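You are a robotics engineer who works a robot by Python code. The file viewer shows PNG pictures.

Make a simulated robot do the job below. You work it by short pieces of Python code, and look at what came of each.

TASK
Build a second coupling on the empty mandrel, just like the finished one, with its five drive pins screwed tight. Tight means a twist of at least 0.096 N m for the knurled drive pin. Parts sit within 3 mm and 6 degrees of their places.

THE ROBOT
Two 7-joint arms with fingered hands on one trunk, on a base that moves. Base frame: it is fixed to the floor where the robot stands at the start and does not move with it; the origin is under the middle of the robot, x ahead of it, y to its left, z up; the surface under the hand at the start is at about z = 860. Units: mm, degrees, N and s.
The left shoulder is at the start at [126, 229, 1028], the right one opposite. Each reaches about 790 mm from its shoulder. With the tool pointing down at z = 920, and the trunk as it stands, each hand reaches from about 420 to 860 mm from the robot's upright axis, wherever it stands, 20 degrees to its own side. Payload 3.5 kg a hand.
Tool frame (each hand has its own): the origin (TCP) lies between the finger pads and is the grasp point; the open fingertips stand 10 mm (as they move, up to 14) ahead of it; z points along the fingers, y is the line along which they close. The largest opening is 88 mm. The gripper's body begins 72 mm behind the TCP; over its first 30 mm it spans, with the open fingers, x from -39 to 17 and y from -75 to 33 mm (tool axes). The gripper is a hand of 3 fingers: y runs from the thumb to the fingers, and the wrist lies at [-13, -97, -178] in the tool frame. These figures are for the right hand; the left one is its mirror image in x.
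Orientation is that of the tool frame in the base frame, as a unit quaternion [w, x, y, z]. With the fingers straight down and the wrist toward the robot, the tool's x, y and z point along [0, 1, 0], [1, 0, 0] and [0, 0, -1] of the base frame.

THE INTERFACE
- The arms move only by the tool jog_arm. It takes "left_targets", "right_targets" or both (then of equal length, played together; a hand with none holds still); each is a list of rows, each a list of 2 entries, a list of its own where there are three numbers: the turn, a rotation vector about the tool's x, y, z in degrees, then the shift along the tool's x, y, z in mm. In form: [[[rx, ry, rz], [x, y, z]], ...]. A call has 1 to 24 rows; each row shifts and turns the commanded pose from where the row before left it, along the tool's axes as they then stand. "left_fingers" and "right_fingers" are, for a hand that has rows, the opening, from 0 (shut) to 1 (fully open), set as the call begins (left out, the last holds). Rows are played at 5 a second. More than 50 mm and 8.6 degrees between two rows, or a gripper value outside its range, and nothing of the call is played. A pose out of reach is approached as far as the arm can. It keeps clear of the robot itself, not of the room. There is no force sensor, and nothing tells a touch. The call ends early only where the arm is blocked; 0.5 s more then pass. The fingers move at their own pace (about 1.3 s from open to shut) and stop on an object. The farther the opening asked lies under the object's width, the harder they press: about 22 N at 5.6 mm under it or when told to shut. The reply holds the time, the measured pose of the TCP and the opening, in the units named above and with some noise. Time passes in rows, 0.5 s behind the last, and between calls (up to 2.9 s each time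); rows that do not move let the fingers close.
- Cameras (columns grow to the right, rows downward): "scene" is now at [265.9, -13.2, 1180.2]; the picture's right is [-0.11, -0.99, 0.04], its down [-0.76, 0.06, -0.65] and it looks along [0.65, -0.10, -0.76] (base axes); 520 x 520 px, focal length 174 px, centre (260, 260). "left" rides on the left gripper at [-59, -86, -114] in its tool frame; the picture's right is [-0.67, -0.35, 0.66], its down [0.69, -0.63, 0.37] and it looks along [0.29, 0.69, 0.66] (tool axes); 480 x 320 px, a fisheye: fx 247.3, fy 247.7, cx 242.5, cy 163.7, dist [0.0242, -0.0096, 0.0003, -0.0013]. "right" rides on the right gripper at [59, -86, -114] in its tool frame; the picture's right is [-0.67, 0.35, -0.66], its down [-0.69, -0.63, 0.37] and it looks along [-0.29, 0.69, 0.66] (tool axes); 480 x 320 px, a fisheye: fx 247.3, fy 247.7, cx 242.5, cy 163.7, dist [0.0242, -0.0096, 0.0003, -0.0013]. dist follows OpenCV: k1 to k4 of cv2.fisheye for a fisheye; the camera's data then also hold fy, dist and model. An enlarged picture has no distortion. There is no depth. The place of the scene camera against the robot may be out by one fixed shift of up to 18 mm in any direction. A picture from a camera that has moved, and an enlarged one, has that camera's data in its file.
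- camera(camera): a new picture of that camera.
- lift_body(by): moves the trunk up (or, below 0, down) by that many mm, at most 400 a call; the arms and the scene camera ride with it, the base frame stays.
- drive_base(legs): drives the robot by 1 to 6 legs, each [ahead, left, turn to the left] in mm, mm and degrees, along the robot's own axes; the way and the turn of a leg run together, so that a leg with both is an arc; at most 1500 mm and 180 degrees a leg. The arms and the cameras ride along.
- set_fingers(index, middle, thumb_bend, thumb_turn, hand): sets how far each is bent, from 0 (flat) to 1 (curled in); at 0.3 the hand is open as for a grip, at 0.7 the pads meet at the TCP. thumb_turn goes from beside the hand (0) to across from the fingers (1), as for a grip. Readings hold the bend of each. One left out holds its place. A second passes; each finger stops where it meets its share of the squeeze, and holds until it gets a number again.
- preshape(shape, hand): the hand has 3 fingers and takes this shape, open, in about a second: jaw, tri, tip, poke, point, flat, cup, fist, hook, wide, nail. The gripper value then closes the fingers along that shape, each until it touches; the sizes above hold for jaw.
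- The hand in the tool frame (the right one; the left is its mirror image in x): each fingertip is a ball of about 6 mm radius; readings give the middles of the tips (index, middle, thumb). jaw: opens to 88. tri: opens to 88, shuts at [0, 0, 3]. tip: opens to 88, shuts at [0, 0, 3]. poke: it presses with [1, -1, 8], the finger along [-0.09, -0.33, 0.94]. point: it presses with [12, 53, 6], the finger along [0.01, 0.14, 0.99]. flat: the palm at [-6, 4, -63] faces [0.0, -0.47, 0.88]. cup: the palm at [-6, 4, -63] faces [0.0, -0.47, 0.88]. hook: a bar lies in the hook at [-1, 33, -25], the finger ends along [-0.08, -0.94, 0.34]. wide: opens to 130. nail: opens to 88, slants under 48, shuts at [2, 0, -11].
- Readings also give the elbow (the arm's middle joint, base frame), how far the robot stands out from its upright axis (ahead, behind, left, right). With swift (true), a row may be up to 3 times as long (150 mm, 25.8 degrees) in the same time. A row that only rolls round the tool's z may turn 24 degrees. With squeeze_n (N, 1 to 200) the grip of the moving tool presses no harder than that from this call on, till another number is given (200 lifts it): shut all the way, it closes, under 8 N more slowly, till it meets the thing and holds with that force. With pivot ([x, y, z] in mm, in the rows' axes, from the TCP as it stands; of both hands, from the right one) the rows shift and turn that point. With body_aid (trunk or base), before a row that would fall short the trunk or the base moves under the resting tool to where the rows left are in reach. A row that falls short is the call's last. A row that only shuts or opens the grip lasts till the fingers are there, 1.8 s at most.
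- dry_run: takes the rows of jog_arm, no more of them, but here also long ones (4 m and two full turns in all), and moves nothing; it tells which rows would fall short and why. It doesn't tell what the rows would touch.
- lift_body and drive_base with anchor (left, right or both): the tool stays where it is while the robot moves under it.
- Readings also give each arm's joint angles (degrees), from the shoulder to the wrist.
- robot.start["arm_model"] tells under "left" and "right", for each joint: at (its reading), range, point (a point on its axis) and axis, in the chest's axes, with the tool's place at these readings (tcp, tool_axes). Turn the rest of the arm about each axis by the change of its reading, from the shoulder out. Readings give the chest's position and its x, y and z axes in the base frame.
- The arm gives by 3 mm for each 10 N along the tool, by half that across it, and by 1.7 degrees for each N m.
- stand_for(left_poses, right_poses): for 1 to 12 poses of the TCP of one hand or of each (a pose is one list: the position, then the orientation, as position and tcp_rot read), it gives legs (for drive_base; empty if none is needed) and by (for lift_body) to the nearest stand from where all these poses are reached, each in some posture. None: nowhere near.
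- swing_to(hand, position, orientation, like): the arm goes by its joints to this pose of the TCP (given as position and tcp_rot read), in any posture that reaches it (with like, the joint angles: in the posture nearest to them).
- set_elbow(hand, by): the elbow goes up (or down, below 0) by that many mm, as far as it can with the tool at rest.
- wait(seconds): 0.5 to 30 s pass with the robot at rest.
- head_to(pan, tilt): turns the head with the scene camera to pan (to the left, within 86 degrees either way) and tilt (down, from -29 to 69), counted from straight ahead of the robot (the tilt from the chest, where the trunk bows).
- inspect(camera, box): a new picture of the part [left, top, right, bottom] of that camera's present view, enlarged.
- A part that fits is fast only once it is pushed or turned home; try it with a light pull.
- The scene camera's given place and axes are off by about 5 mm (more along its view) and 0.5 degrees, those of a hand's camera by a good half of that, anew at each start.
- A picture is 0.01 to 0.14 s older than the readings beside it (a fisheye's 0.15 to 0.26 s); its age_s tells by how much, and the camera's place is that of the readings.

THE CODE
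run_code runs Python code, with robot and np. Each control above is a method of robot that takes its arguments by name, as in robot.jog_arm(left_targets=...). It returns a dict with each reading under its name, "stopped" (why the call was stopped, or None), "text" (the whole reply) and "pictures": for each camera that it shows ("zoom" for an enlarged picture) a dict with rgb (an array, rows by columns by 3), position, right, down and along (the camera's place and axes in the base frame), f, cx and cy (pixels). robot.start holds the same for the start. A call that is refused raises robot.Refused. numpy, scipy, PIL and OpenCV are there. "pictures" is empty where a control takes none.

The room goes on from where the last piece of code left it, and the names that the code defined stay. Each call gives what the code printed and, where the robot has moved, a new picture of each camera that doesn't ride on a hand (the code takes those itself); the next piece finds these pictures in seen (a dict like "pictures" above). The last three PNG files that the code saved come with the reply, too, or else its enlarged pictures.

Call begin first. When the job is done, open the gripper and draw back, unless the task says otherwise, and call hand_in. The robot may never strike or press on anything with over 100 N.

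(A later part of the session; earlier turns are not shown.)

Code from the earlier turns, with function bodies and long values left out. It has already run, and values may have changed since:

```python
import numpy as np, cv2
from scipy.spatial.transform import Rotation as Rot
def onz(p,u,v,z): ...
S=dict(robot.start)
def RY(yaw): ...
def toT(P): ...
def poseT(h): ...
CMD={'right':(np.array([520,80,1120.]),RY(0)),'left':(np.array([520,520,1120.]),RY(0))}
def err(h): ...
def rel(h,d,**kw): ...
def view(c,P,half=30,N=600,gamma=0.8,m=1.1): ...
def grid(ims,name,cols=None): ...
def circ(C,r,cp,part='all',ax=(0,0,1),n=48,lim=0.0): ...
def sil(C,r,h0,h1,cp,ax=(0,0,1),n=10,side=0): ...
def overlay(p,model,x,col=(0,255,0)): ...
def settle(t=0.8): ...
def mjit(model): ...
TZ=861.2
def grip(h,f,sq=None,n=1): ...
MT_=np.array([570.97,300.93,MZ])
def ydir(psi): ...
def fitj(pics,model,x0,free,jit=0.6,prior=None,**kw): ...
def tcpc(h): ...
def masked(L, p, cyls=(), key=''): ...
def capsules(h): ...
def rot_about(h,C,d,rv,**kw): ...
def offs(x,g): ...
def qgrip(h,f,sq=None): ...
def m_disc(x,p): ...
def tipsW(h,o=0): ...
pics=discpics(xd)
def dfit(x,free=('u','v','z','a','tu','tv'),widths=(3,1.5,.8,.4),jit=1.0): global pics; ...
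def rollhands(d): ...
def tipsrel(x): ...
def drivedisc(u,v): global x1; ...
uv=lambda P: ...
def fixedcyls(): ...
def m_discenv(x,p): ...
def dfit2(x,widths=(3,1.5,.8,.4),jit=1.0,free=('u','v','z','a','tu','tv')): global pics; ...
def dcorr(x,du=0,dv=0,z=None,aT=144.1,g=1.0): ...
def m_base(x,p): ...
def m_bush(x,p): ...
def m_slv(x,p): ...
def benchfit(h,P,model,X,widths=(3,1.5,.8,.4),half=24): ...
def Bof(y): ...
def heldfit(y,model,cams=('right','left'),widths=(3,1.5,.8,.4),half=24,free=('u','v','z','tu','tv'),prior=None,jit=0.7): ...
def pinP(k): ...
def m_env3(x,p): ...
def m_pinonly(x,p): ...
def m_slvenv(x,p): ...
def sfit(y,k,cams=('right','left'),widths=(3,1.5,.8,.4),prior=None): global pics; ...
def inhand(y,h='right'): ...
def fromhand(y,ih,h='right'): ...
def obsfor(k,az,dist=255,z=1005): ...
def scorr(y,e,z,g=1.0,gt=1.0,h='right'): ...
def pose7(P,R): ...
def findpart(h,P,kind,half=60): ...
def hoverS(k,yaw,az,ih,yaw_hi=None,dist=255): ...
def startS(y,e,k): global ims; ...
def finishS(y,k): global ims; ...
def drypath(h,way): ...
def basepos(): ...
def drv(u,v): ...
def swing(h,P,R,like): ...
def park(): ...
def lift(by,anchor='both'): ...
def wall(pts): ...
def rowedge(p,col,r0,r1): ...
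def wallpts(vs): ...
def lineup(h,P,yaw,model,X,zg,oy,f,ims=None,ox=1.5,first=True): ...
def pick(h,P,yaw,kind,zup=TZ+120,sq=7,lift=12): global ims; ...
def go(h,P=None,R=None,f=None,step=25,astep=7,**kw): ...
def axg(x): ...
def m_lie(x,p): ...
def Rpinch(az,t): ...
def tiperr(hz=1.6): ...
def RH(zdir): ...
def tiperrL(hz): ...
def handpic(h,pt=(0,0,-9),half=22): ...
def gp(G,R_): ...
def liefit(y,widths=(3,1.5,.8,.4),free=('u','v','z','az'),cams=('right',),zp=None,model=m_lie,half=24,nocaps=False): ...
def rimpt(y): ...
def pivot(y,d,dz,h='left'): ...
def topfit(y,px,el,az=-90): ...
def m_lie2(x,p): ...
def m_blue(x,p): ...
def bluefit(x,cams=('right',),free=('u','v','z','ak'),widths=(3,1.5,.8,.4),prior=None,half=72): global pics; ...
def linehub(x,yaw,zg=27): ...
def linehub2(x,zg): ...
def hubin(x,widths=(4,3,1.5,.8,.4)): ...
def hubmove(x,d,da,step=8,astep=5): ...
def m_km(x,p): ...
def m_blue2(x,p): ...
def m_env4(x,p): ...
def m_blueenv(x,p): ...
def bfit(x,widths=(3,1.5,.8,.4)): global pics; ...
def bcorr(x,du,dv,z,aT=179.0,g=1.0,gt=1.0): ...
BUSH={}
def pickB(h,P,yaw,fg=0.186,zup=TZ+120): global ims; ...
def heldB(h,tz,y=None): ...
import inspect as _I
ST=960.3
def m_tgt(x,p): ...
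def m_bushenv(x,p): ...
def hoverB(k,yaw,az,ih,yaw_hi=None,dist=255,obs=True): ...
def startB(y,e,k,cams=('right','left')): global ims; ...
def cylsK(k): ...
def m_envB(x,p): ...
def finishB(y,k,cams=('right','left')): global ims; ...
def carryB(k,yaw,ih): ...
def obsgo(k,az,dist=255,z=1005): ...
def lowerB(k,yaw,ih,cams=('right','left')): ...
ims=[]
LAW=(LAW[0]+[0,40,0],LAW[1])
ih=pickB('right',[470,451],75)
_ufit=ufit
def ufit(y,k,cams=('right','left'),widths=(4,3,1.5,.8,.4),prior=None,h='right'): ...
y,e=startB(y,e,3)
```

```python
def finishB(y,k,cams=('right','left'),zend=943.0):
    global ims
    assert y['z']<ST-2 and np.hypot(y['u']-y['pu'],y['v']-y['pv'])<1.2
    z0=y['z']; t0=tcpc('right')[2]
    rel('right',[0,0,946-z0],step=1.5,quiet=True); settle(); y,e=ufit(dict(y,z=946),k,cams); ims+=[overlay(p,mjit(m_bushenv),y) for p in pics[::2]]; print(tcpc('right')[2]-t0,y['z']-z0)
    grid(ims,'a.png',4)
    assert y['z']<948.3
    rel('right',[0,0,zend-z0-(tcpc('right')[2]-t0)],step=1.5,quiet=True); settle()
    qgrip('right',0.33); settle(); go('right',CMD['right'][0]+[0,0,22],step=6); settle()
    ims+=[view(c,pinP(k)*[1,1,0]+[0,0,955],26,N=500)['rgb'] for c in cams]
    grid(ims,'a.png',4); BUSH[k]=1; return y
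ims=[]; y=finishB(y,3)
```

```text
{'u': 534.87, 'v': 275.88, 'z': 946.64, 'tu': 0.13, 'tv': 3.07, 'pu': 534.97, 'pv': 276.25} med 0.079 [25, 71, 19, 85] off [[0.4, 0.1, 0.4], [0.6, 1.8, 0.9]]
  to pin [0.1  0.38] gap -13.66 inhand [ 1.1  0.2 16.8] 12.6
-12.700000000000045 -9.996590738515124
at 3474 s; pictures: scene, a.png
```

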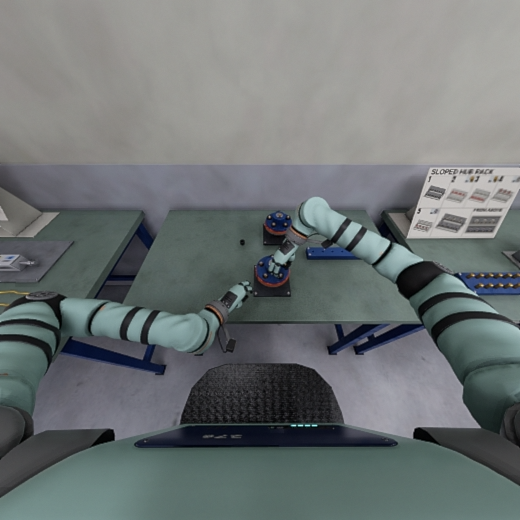

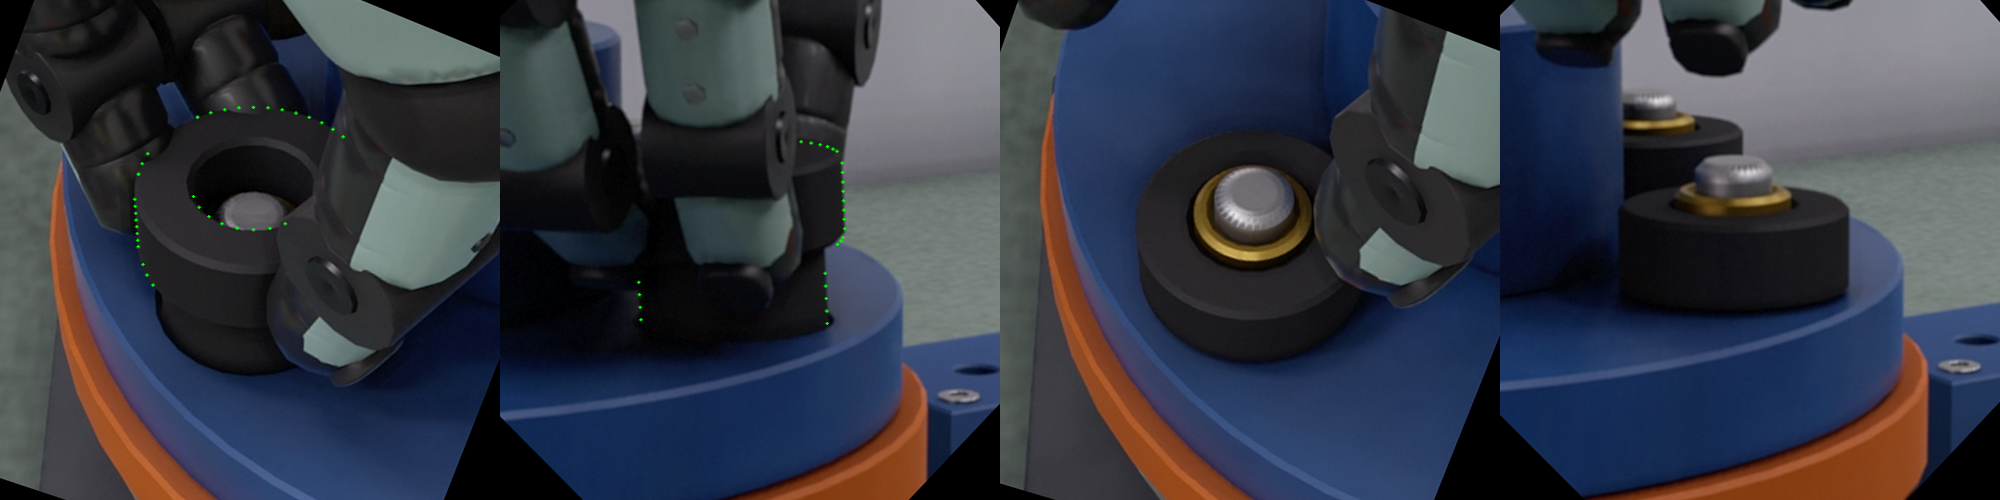

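```python
go('right',CMD['right'][0]*[1,1,0]+[0,0,1045],step=12)
go('left',CMD['left'][0]+[-15,60,30],step=15); go('left',*LAW,step=20)
go('right',[560,330,1050],RY(55),step=20)
print(basepos(),S['right_joints'] if 'right_joints' in S else [k for k in S])
```

```text
[107.77 344.37   0.  ] ['stopped', 'text', 'clock', 'left_position', 'left_tcp_rot', 'left_gripper_width', 'left_shape', 'left_bend', 'left_fingertips', 'left_joint angles', 'left_elbow', 'right_position', 'right_tcp_rot', 'right_gripper_width', 'right_shape', 'right_bend', 'right_fingertips', 'right_joint angles', 'right_elbow', 'trunk travel left (down, up)', 'robot x, y, heading', 'stands out', 'chest position', 'chest axes', 'head pan, tilt', 'pictures', 'arm_model', "right joints allow a turn about the tool's z of", "left joints allow a turn about the tool's z of", 'right hand out of reach, approached as far as the arm can', 'left hand out of reach, approached as far as the arm can', 'the right hand was carried 104.0 mm aside']
at 3486 s; pictures: scene
```

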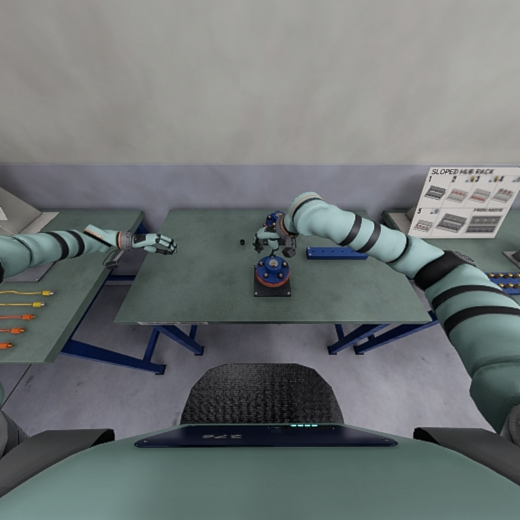

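```python
go('left',LAW[0]+[-20,-40,45],step=20)
print(toT(S['left_elbow']),toT(S['right_elbow']))
drv(185,420); print(basepos(),S['stopped'],poseT('right')[0],poseT('left')[0])
for yaw in(20,35,50): print(yaw,drypath('right',[(np.array([775,428,1000.]),RY(yaw)),(np.array([775,428,879.]),RY(yaw))]))
```

```text
[ 330.34  821.07 1292.  ] [ 403.97  -18.07 1173.7 ]
drive None [326.7 316.8 -23.2] [178.41 418.65   0.  ]
(array([ 3.91,  3.45, -0.5 ]), array([0.28, 0.23, 0.84])) (array([6.03, 2.22, 0.3 ]), array([-0.01, -0.11,  0.56]))
[178.08 418.4    0.  ] None [ 637.75  403.03 1049.3 ] [ 673.86  691.57 1034.9 ]
20 (5, 'every row is in reach')
35 (5, 'every row is in reach')
50 (5, 'every row is in reach')
at 3491 s; pictures: scene
```

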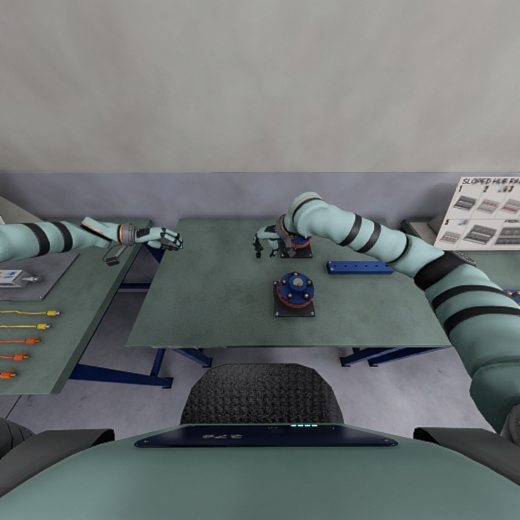

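```python
ZGB=19.2
go('right',[770,425,1040],RY(25),step=20); print(toT(S['right_elbow']),S['right_joint angles'])
go('right',[770,425,985],RY(25),step=20); print(toT(S['right_elbow']),S['right_joint angles'])
assert toT(S['right_elbow'])[2]>1090
ih=pickB('right',[775,428],25); print(toT(S['right_elbow']),S['right_joint angles'])
```

```text
[ 508.46  147.02 1186.9 ] [71.5, 23.9, -54.9, 74.1, 70.9, -79.5, 57.3]
[ 500.25  152.36 1161.6 ] [66.8, 21.8, -56.9, 70.6, 64.6, -72.2, 54.1]
found (np.float64(3.060702552508526), array([771.94, 427.93, 873.7 ]), np.float64(548.4671999999999))
bench [769.09 427.7  860.56] [49] 0.063
bench [770.2  427.56 860.12] [55] 0.062
 e [ 1.75 -1.33 -8.19]
bench [770.43 427.17 860.39] [63] 0.056
 e [0.54 0.03 0.53]
grip right 0.186 w 16.7 [[7.4, 13.3, 3.1], [-8.1, 13.8, 2.9], [0.5, -17.4, 3.0]] 
{'u': 768.9, 'v': 425.67, 'z': 868.67, 'tu': -0.5, 'tv': -0.76} med 0.075 [35] off [[-0.0, -0.0, -0.0]]
inhand [-0.5 -0.8 19.2] [-0.01 -0.01 -1.  ] 16.6 [[7.5, 12.8, 3.5], [-6.4, 14.5, 3.9], [-0.1, -17.4, 2.7]]
[ 480.3   178.14 1117.5 ] [60.5, 15.1, -59.9, 57.9, 54.6, -57.6, 47.2]
at 3506 s; pictures: scene, a.png
```

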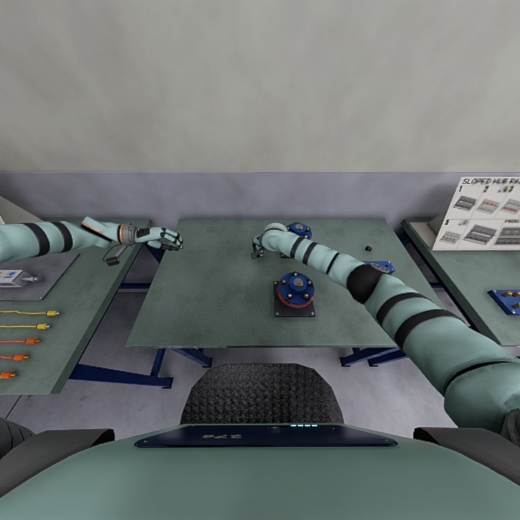

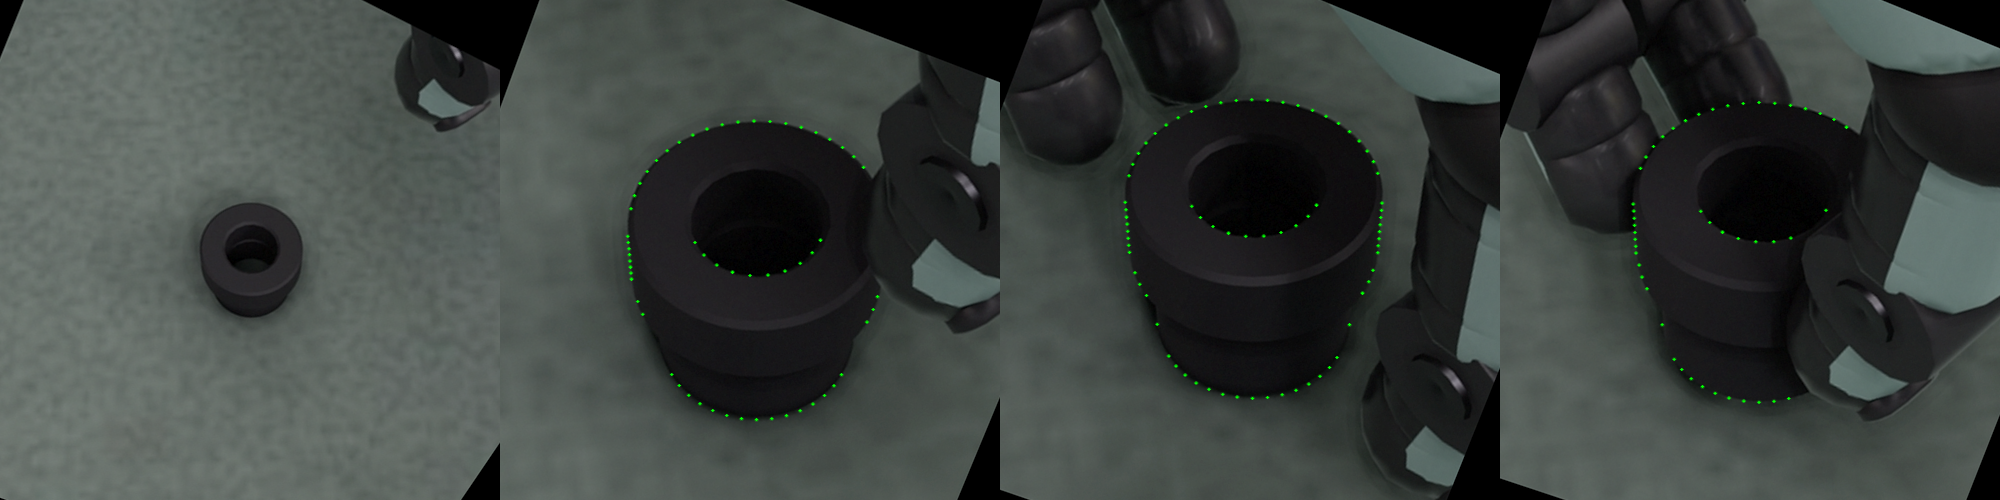

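```python
for yaw in(-15,-5): print(drypath('right',[(CMD['right'][0]*[1,1,0]+[0,0,1040],RY(25)),(pinP(1)*[1,1,0]+[0,0,1040],RY(yaw)),(pinP(1)*[1,1,0]+[0,0,960],RY(yaw))]))
P,R=obsfor(1,95,260,1005); print(P,drypath('left',[(P,R)]))
```

```text
(8, 'every row is in reach')
(8, 'every row is in reach')
[629.82 468.89 960.83] (4, 'every row is in reach')
at 3506 s; pictures: scene
```

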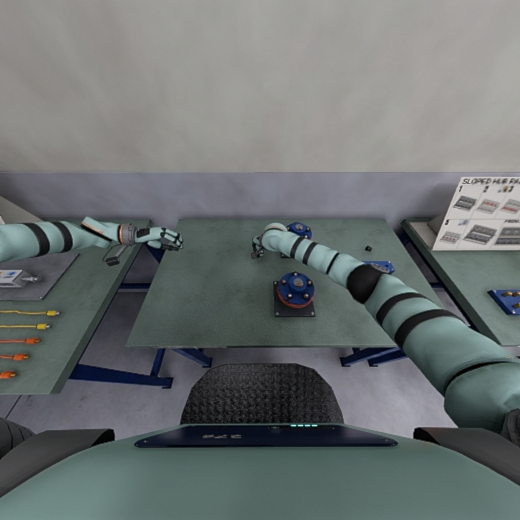

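```python
carryB(1,-12,ih)
obsgo(1,95,260,1005)
def envfit(cams=('right','left'),k=1):
    global pics
    caps=capsules('right')+capsules('left'); pics=[]
    for c in cams:
        b=view(c,[MT_[0],MT_[1],955],75,N=600); b.update(grp=c,caps=caps,what='env',occ=[],k=k); pics.append(b)
    x=fitj(pics,m_envB,dict(d=0.),[],jit=4,widths=(8,5,3,1.5,.8),thr=1.2); grid([overlay(p,mjit(m_envB),x) for p in pics],'a.png',2); return x
x=envfit()
```

```text
16.9 [[7.1, 13.3, 3.1], [-8.6, 12.5, 3.7], [0.6, -17.8, 2.6]]
18.1 [[6.5, 13.0, 2.7], [-8.6, 14.1, 3.1], [0.1, -18.7, 2.8]]
{} med 0.123 [167, 162] off [[-1.3, 1.5, 0.9], [3.0, 0.6, -1.0]]
at 3523 s; pictures: scene, a.png
```

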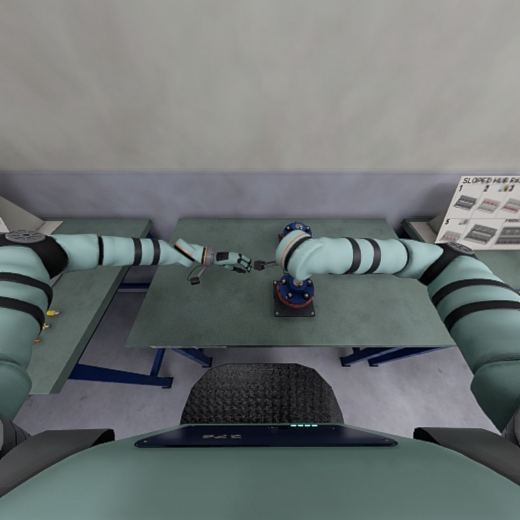

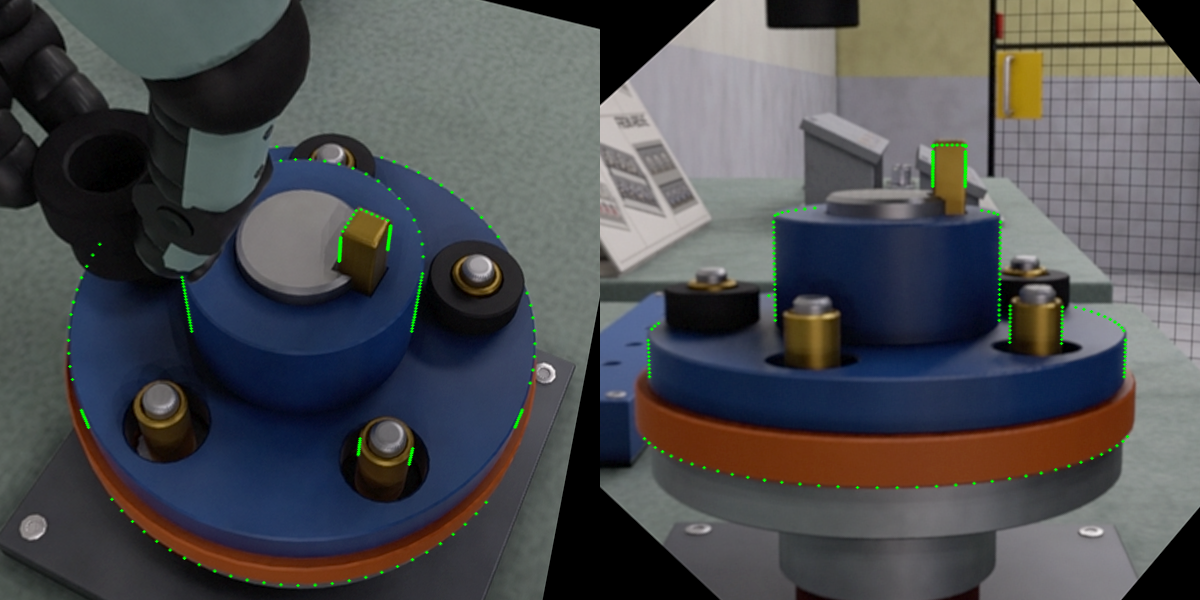

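```python
ih=(ih[0]+CMD['right'][1].T@(-offs(x,'right')*[1,1,0])+[0,-1,0],ih[1])
y,e=lowerB(1,-12,ih)
```

```text
{'u': 584.89, 'v': 344.08, 'z': 972.03, 'tu': -0.39, 'tv': -2.31, 'pu': 586.0, 'pv': 342.68} med 0.099 [70, 123, 69, 140] off [[0.8, 0.1, 0.5], [3.0, 0.7, -0.9]]
  to pin [ 1.11 -1.4 ] gap 11.73 inhand [-0.1 -2.3 17.3] 17.7
{'u': 584.85, 'v': 343.97, 'z': 972.06, 'tu': 0.48, 'tv': -2.57, 'pu': 585.98, 'pv': 342.46} med 0.092 [64, 128, 67, 140] off [[0.8, 0.0, 0.2], [3.0, 0.7, -0.9]]
  to pin [ 1.13 -1.52] gap 11.76 inhand [-0.2 -2.2 17.5] 17.7
at 3526 s; pictures: scene, a.png, b.png
```

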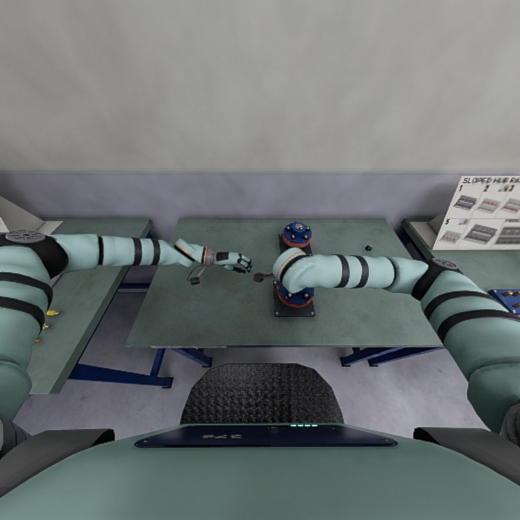

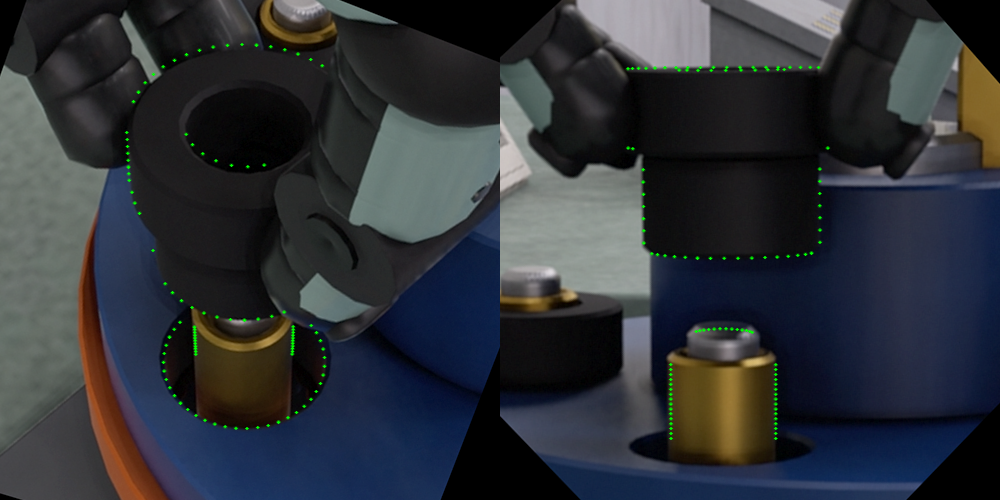

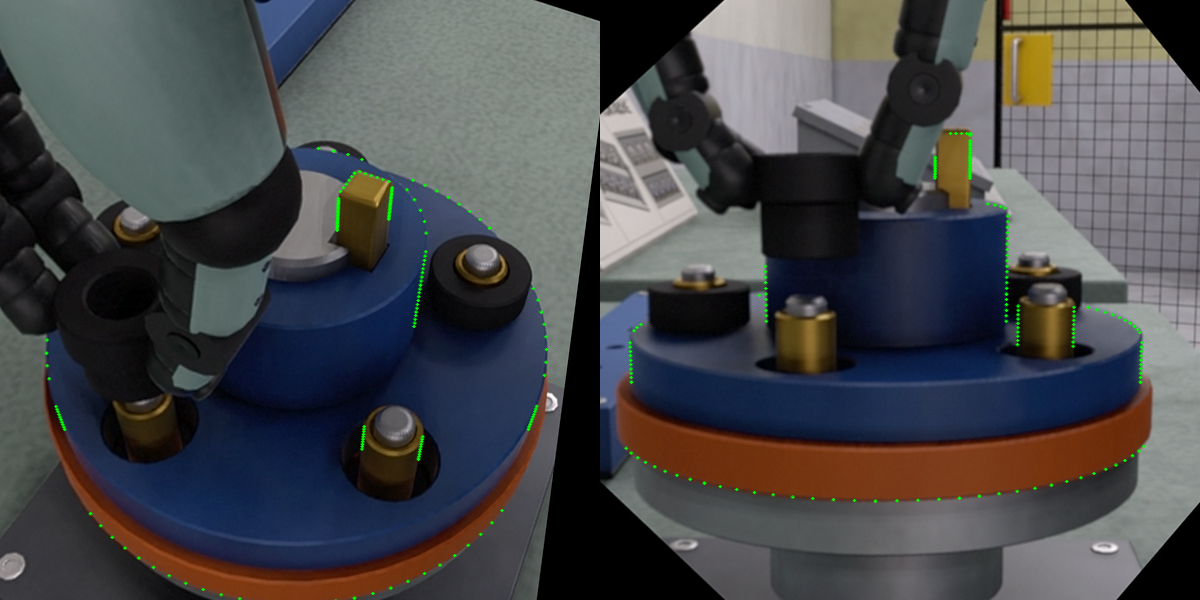

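```python
y,e=startB(y,e,1)
```

```text
{'u': 586.18, 'v': 342.03, 'z': 963.91, 'tu': -0.09, 'tv': 0.74, 'pu': 585.98, 'pv': 342.47} med 0.082 [48, 122, 66, 125] off [[-0.5, -0.0, 0.7], [3.0, 0.8, -0.9]]
  to pin [-0.2   0.44] gap 3.61 inhand [-0.6 -2.2 17.6] 17.7
{'u': 586.38, 'v': 342.54, 'z': 955.84, 'tu': -0.04, 'tv': 1.19, 'pu': 586.09, 'pv': 342.46} med 0.08 [40, 117, 60, 121] off [[-0.5, 1.1, -0.6], [2.9, 0.8, -0.9]]
  to pin [-0.29 -0.08] gap -4.46 inhand [-0.6 -1.8 17.8] 17.7
at 3530 s; pictures: scene, a.png
```

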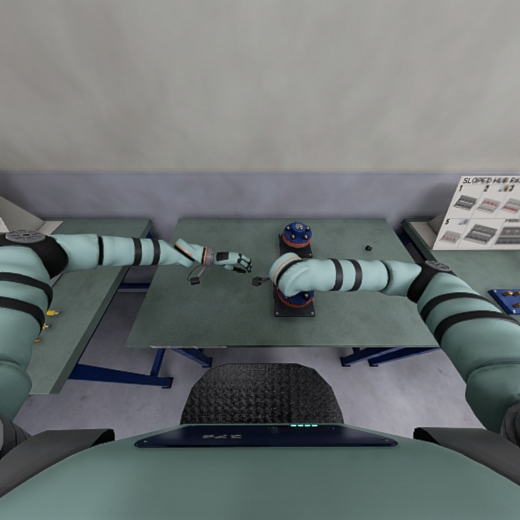

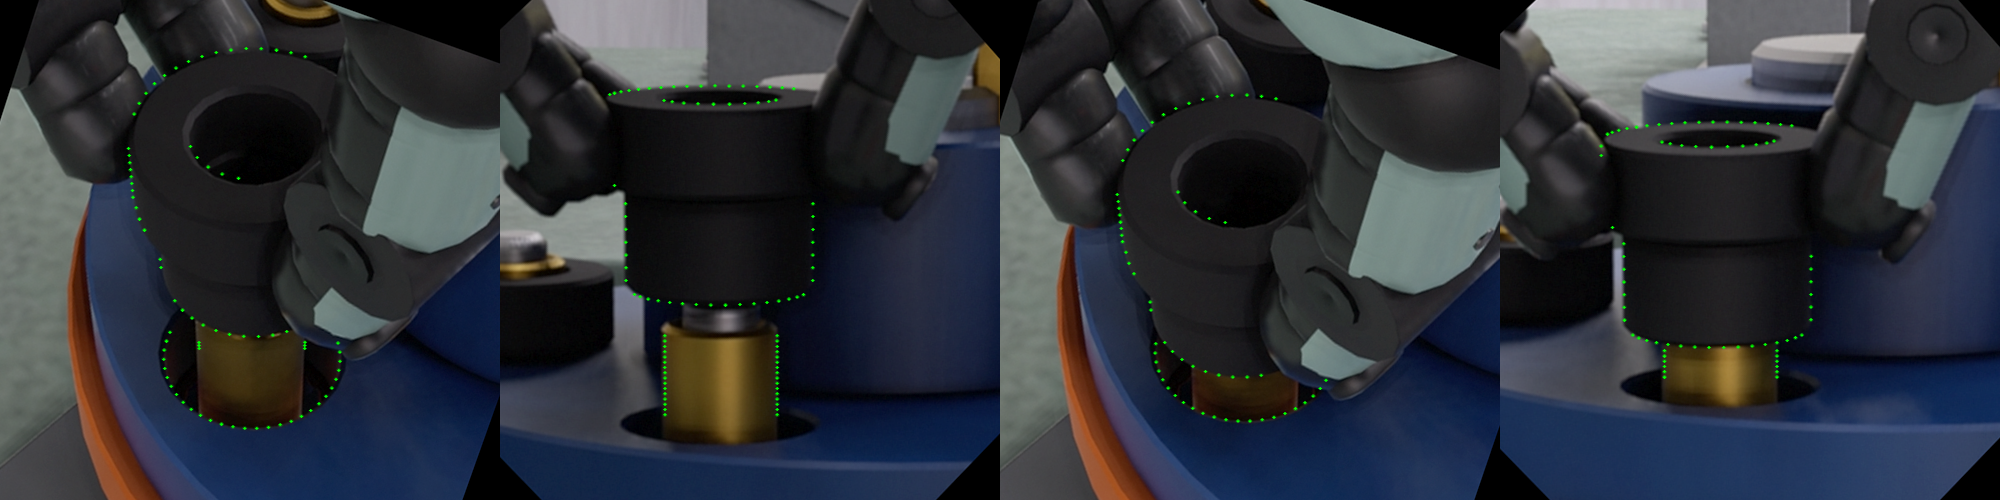

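```python
ims=[]; y=finishB(y,1)
```

```text
{'u': 585.97, 'v': 342.48, 'z': 945.77, 'tu': 1.44, 'tv': -0.7, 'pu': 586.15, 'pv': 342.1} med 0.119 [18, 120, 16, 118] off [[-0.1, -0.7, 0.6], [2.9, 0.8, -0.8]]
  to pin [ 0.18 -0.38] gap -14.53 inhand [-0.6 -2.6 18. ] 15.6
-8.799999999999955 -10.068696738385256
at 3540 s; pictures: scene, a.png
```

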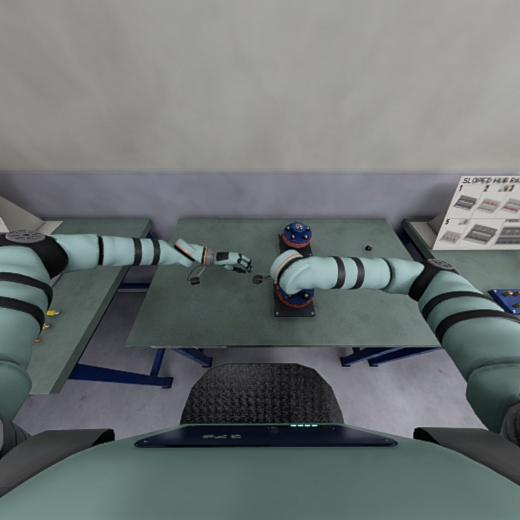

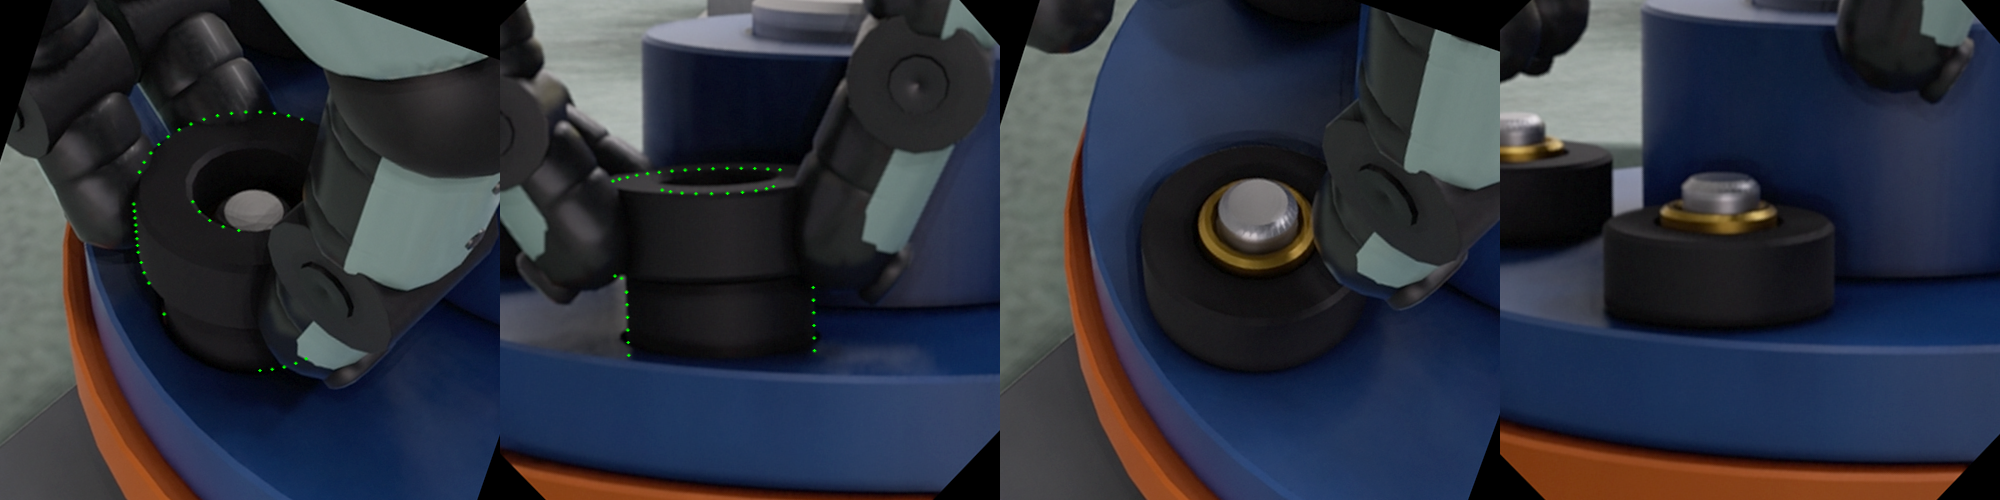

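```python
go('right',CMD['right'][0]*[1,1,0]+[0,0,1050],step=12)
go('left',CMD['left'][0]+[0,60,90],step=15)
park()
drv(185,130); print(basepos(),S['stopped'],poseT('right')[0],poseT('left')[0])
go('right',[790,-70,990],RY(0),step=20); settle()
p=view('right',[805,-70,TZ+11],70,N=700); grid([p['rgb']],'a.png',1); print(S['right_joint angles'],toT(S['right_elbow']))
```

```text
[112.7, 75.3, -128.1, 118.0, 52.6, -15.8, 94.5] [42.3, 59.7, -30.1, 113.8, 82.2, -81.2, 69.6]
drive None [222.2  38.4 -23.1] [189.96 121.51   0.  ]
(array([-2.98,  0.54,  1.  ]), array([ 0.16, -0.04, -0.52])) (array([-4.95, -0.06,  0.8 ]), array([ 0.12,  0.18, -0.46]))
[189.88 121.69   0.  ] None [ 685.36  -77.68 1080.8 ] [ 666.64  312.88 1081.  ]
[53.8, 39.8, -43.8, 83.2, 61.6, -84.2, 69.4] [ 462.91 -254.28 1142.9 ]
at 3564 s; pictures: scene, a.png
```

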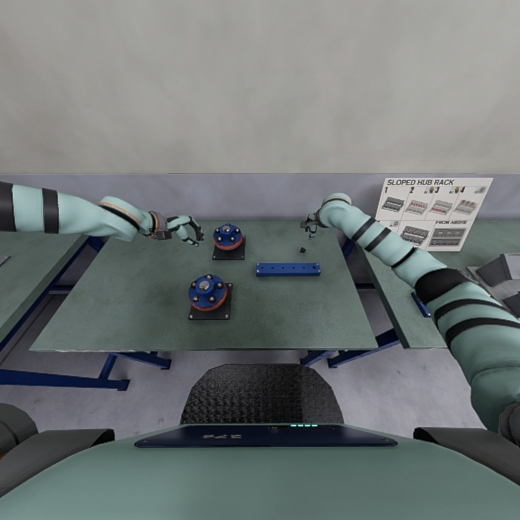

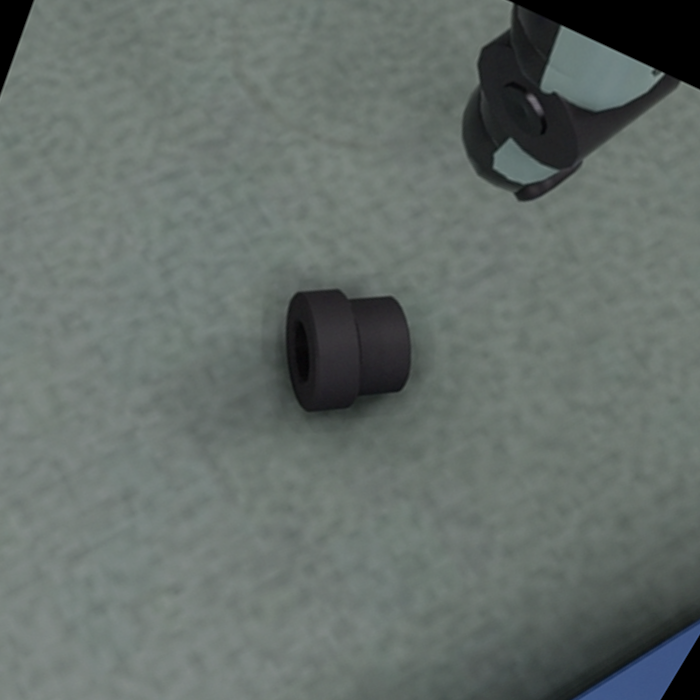

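```python
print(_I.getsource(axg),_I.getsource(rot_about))
def m_bl(x,p):
    # u,v,z = centre of the head
    cp=p['position']; C=np.array([x['u'],x['v'],x['z']]); ax=axg(x); Tt=C+ax*4.45; U=C-ax*4.45; B=C-ax*16.05
    fT=p.setdefault('_fT',bool((cp-Tt)@ax>0)); fB=p.setdefault('_fB',bool((cp-B)@ax<0)); w=(cp-C)/np.linalg.norm(cp-C); s=p.setdefault('_s',float(w@ax))
    hid=6.9*np.tan(np.arcsin(max(s,0)))+0.7
    L=[sil(C,11.9,-3.5,3.5,cp,ax,10),circ(Tt-ax*0.25,11.6,cp,'far' if fT else 'near',ax,48,lim=0.2)]
    P_,T_,m_=sil(B,9.7,1.2,10.6,cp,ax,12); L.append((P_,T_,m_&((P_-B)@ax<11.6-hid)))
    P_,T_,m_=circ(B+ax*0.3,9.4,cp,'far' if fB else 'near',ax,48,lim=0.2); L.append((P_,T_,m_&(hid<14)))
    return masked(L,p,(),'bl')
Q=onz(p,322,350,TZ+12.5); print(Q)
yl=dict(u=Q[0],v=Q[1],z=TZ+12.5,az=62,el=10.7)
yl,ps=liefit(yl,widths=(4,3,1.5,.8,.4),free=('u','v','z','az','el'),zp=dict(z=(TZ+12.5,0.5),el=(10.7,5)),model=m_bl)
grid([overlay(ps[0],mjit(m_bl),yl)],'a.png',1)
def Rlie(az,th):
    a=ydir(az); ax_=np.cross([0,0,1.],a)   # th>0: hand body leans to the head side
    return Rot.from_rotvec(ax_*th,degrees=True).as_matrix()@RY(az-90)
C=Bof(yl)
for th0 in(0,10,20):
    print(th0,drypath('right',[(C+[0,0,50],Rlie(yl['az'],th0)),(C+[0,0,2],Rlie(yl['az'],th0)),(C+[-6,-10,8],Rlie(yl['az'],th0-65))]))
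```

```text
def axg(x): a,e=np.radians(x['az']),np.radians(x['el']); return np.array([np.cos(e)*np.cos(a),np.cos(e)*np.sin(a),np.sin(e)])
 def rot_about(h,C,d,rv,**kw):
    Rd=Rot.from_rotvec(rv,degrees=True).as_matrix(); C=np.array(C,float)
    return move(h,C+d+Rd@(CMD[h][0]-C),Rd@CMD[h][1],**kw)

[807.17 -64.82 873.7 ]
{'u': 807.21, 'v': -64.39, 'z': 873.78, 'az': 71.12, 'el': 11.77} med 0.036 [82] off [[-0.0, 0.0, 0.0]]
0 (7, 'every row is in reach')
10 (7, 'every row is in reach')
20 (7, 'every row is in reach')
at 3564 s; pictures: scene, a.png
```

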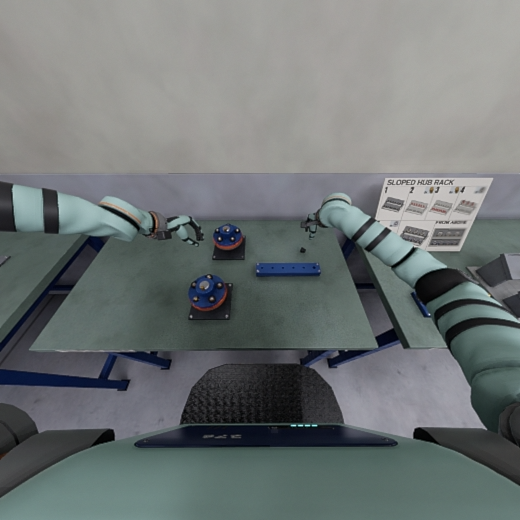

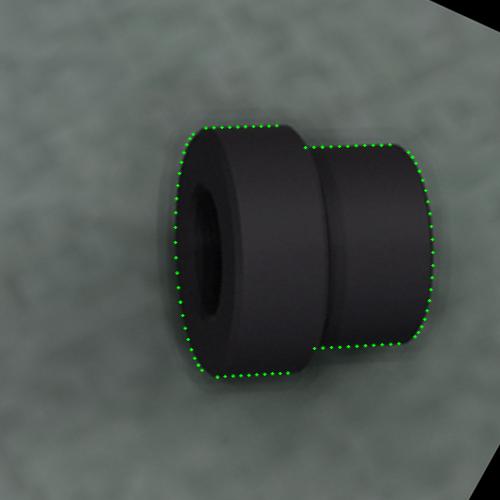

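```python
ims=[]
zp=dict(z=(TZ+12.5,0.5),el=(11.5,3)); FR=('u','v','z','az','el')
R=Rlie(yl['az'],10); tgt=lambda y,R: Bof(y)-R@np.array([0,0.3,2.0])
go('right',tgt(yl,R)+[0,0,40],R,f=0.45,step=12); settle(); print(S['right_joint angles'],err('right'))
yl,ps=liefit(yl,widths=(4,3,1.5,.8,.4),free=FR,zp=zp,model=m_bl); ims.append(overlay(ps[0],mjit(m_bl),yl))
R=Rlie(yl['az'],10); go('right',tgt(yl,R)+[0,0,10],R,step=6); settle()
for it in range(5):
    yl,ps=liefit(yl,widths=(3,1.5,.8,.4),free=FR,zp=zp,model=m_bl); e=tgt(yl,R)-tcpc('right'); print(e.round(2))
    if np.abs(e).max()<0.8 or it==4: break
    rel('right',e*(1 if it==0 else 0.75),step=3,quiet=True); settle()
ims.append(overlay(ps[0],mjit(m_bl),yl)); grid(ims,'a.png',2); print(S['right_joint angles'])
```

```text
[57.1, 24.7, -50.0, 61.9, 46.7, -91.5, 87.4] (array([-0.1 ,  0.51,  0.55]), array([-0.09,  0.3 , -0.46]))
{'u': 807.35, 'v': -63.58, 'z': 873.36, 'az': 69.94, 'el': 10.23} med 0.032 [53] off [[0.0, -0.0, -0.0]]
{'u': 806.94, 'v': -64.02, 'z': 873.47, 'az': 70.91, 'el': 11.91} med 0.023 [50] off [[0.0, -0.0, -0.0]]
[ -1.29   0.21 -10.53]
{'u': 806.55, 'v': -64.17, 'z': 873.25, 'az': 71.56, 'el': 12.48} med 0.042 [45] off [[-0.0, 0.0, -0.0]]
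[0.76 0.45 0.35]
[56.2, 21.3, -52.1, 54.3, 42.2, -84.2, 86.8]
at 3574 s; pictures: scene, a.png
```

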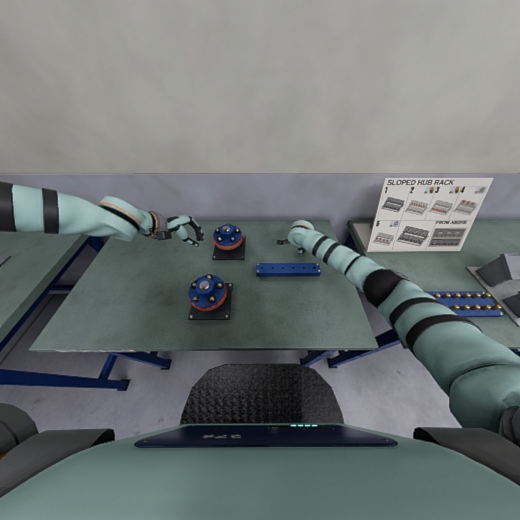

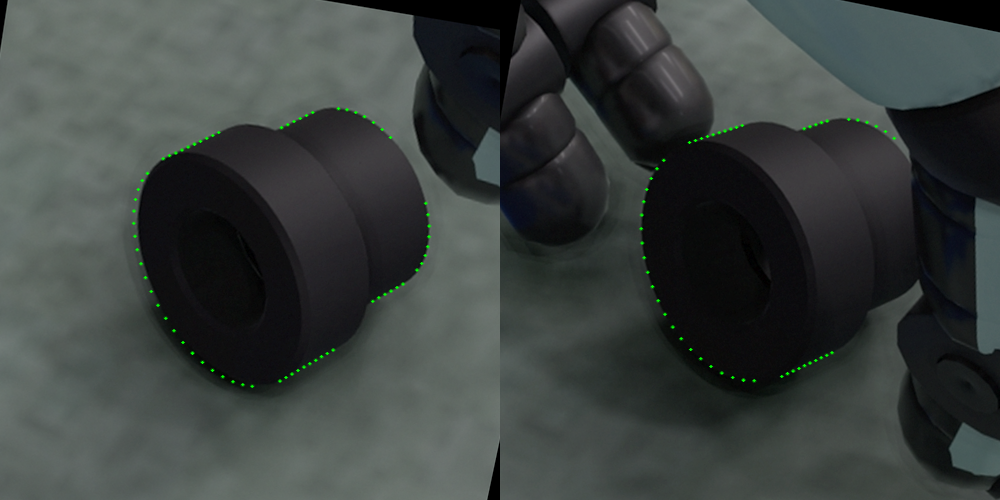

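```python
ims=[]
grip('right',0.19,200); settle()
yl,ps=liefit(yl,widths=(3,1.5,.8,.4),free=FR,zp=dict(z=(TZ+12.5,1.0),el=(11.5,8)),model=m_bl); ims.append(overlay(ps[0],mjit(m_bl),yl))
rel('right',[0,0,2.5],step=2,quiet=True); settle(); print(S['right_gripper_width'],S['right_fingertips'])
yl,ps=liefit(dict(yl,z=yl['z']+2.5),widths=(3,1.5,.8,.4),free=FR,zp=dict(z=(yl['z']+2.5,1.0),el=(11.5,8)),model=m_bl); ims.append(overlay(ps[0],mjit(m_bl),yl))
print(CMD['right'][1].T@(Bof(yl)-tcpc('right')),CMD['right'][1].T@axg(yl)); grid(ims,'a.png',2)
```

```text
grip right 0.19 w 19.6 [[7.7, 14.3, 2.5], [-6.3, 14.6, 2.7], [0.4, -16.1, 2.1]] 
{'u': 806.01, 'v': -60.2, 'z': 874.98, 'az': 64.32, 'el': 9.19} med 0.065 [28] off [[0.0, -0.0, 0.0]]
18.7 [[8.2, 13.7, 2.9], [-7.5, 15.5, 2.6], [0.2, -15.1, 1.5]]
{'u': 805.14, 'v': -61.96, 'z': 876.79, 'az': 72.5, 'el': 15.12} med 0.052 [41] off [[-0.0, 0.0, -0.0]]
[ 1.07 -0.76  0.39] [ 0.9  -0.04 -0.42]
at 3579 s; pictures: scene, a.png
```

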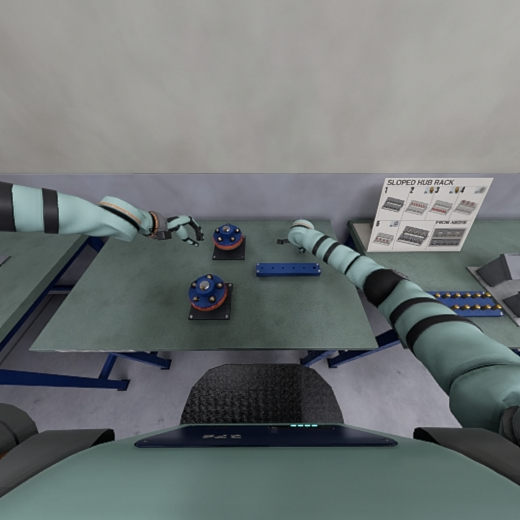

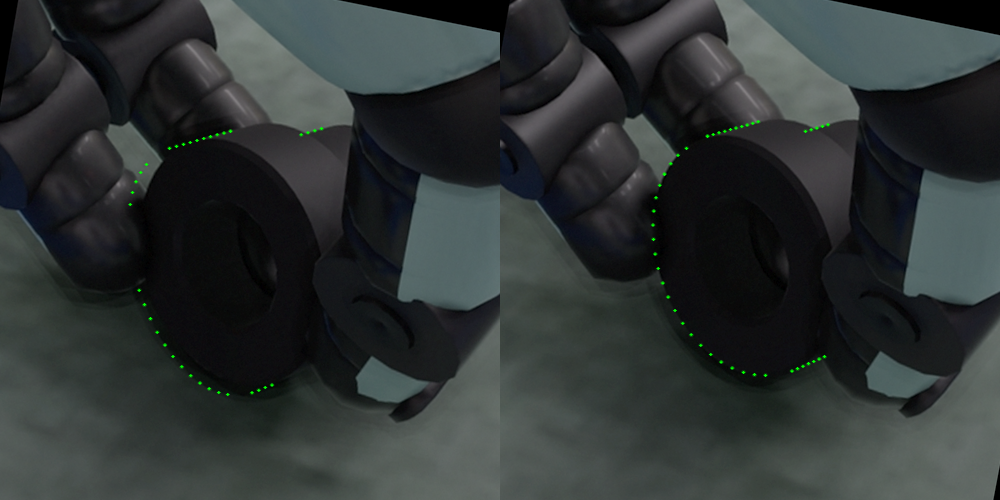

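```python
def rimB(y):
    a=axg(y); n=np.array([0,0,-1.])+a*a[2]; n/=np.linalg.norm(n); return Bof(y)-a*15.85+n*9.4
def pivotB(y,d,dz,h='right'):
    C=rimB(y); a=axg(y); rv=np.cross(a,[0,0,1.]); rv/=np.linalg.norm(rv)
    Ch=C+offs(y,h)-tcpc(h)+CMD[h][0]
    for i in range(3): rot_about(h,Ch+[0,0,dz*i/3],np.array([0,0,dz/3]),rv*d/3,astep=2.5,step=3,quiet=True)
    settle(); Rd=Rot.from_rotvec(rv*d,degrees=True).as_matrix(); B=C+[0,0,dz]+Rd@(Bof(y)-C); return dict(y,u=B[0],v=B[1],z=B[2],el=y['el']+d)
def chk(yl):
    yl,ps=liefit(yl,widths=(3,1.5,.8,.4),free=FR,zp=dict(z=(yl['z'],0.7),el=(yl['el'],6),az=(yl['az'],10)),model=m_bl); ims.append(overlay(ps[0],mjit(m_bl),yl))
    print(' inhand',(CMD['right'][1].T@(Bof(yl)-tcpc('right'))).round(1),(CMD['right'][1].T@axg(yl)).round(2),'rim',(rimB(yl)[2]-TZ).round(1),S['right_gripper_width'],S['right_fingertips'],err('right')); return yl
ims=[]
yl=pivotB(yl,28,0); yl=chk(yl); grid(ims,'a.png',2)
assert S['right_gripper_width']>17.3
yl=pivotB(yl,27,0); yl=chk(yl); grid(ims,'a.png',2); print(S['right_joint angles'],toT(S['right_elbow']))
```

```text
{'u': 804.52, 'v': -69.87, 'z': 881.56, 'az': 71.08, 'el': 43.15} med 0.055 [32] off [[0.0, -0.0, 0.0]]
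 inhand [0.7 0.4 1.7] [ 0.9  -0.02 -0.42] rim 2.7 18.7 [[6.8, 14.9, 3.3], [-7.0, 15.0, 2.9], [0.5, -15.4, 2.0]] (array([1.06, 0.67, 1.05]), array([-0.18,  0.34, -0.35]))
{'u': 799.43, 'v': -78.43, 'z': 880.74, 'az': 68.76, 'el': 71.92} med 0.066 [42] off [[-0.0, 0.0, -0.0]]
 inhand [ 1.  -1.3 -0.3] [ 0.89 -0.01 -0.45] rim 1.6 17.5 [[6.9, 15.1, 3.8], [-7.7, 14.0, 3.8], [0.3, -15.7, 3.6]] (array([-0.91, -0.15,  0.04]), array([ 0.19,  0.16, -0.15]))
[37.5, 38.9, -42.9, 67.6, 61.2, -26.6, 66.3] [ 406.87 -266.78 1081.6 ]
at 3588 s; pictures: scene, a.png
```

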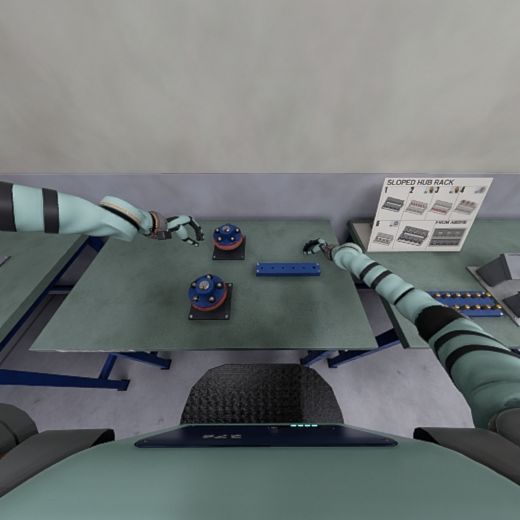

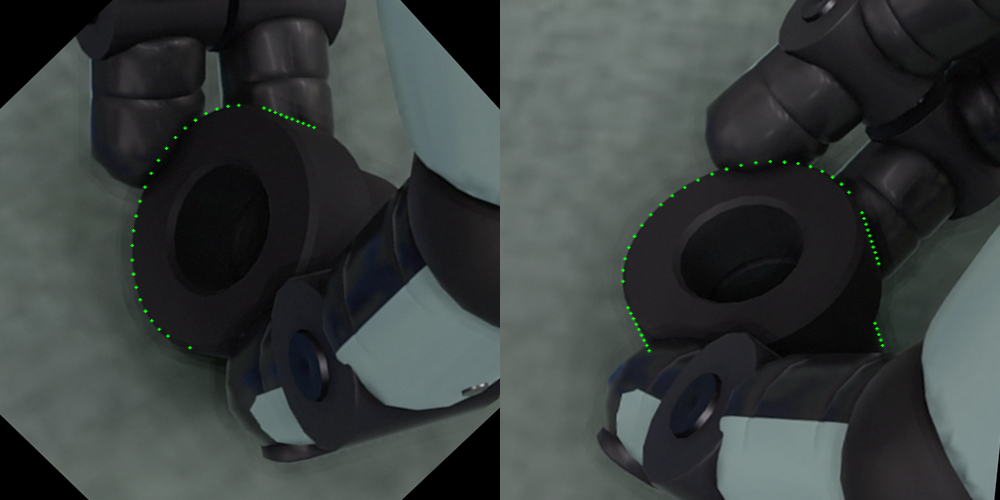

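```python
ims=[]
yl=pivotB(yl,5,-2.2); yl=chk(yl)
qgrip('right',0.5); settle()
ims.append(view('right',Bof(yl),30,N=500)['rgb'])
go('right',CMD['right'][0]+[0,0,45],step=6); settle()
ims.append(view('right',Bof(yl),30,N=500)['rgb']); grid(ims,'a.png',3)
```

```text
{'u': 799.06, 'v': -79.3, 'z': 878.02, 'az': 72.47, 'el': 77.52} med 0.024 [34] off [[-0.0, 0.0, -0.0]]
 inhand [ 0.9 -0.8  0.3] [ 0.89 -0.03 -0.46] rim -0.7 17.4 [[8.5, 15.6, 2.8], [-6.8, 14.0, 3.0], [0.0, -15.7, 2.8]] (array([-1.18,  0.55,  0.3 ]), array([ 0.01,  0.38, -0.25]))
at 3597 s; pictures: scene, a.png
```

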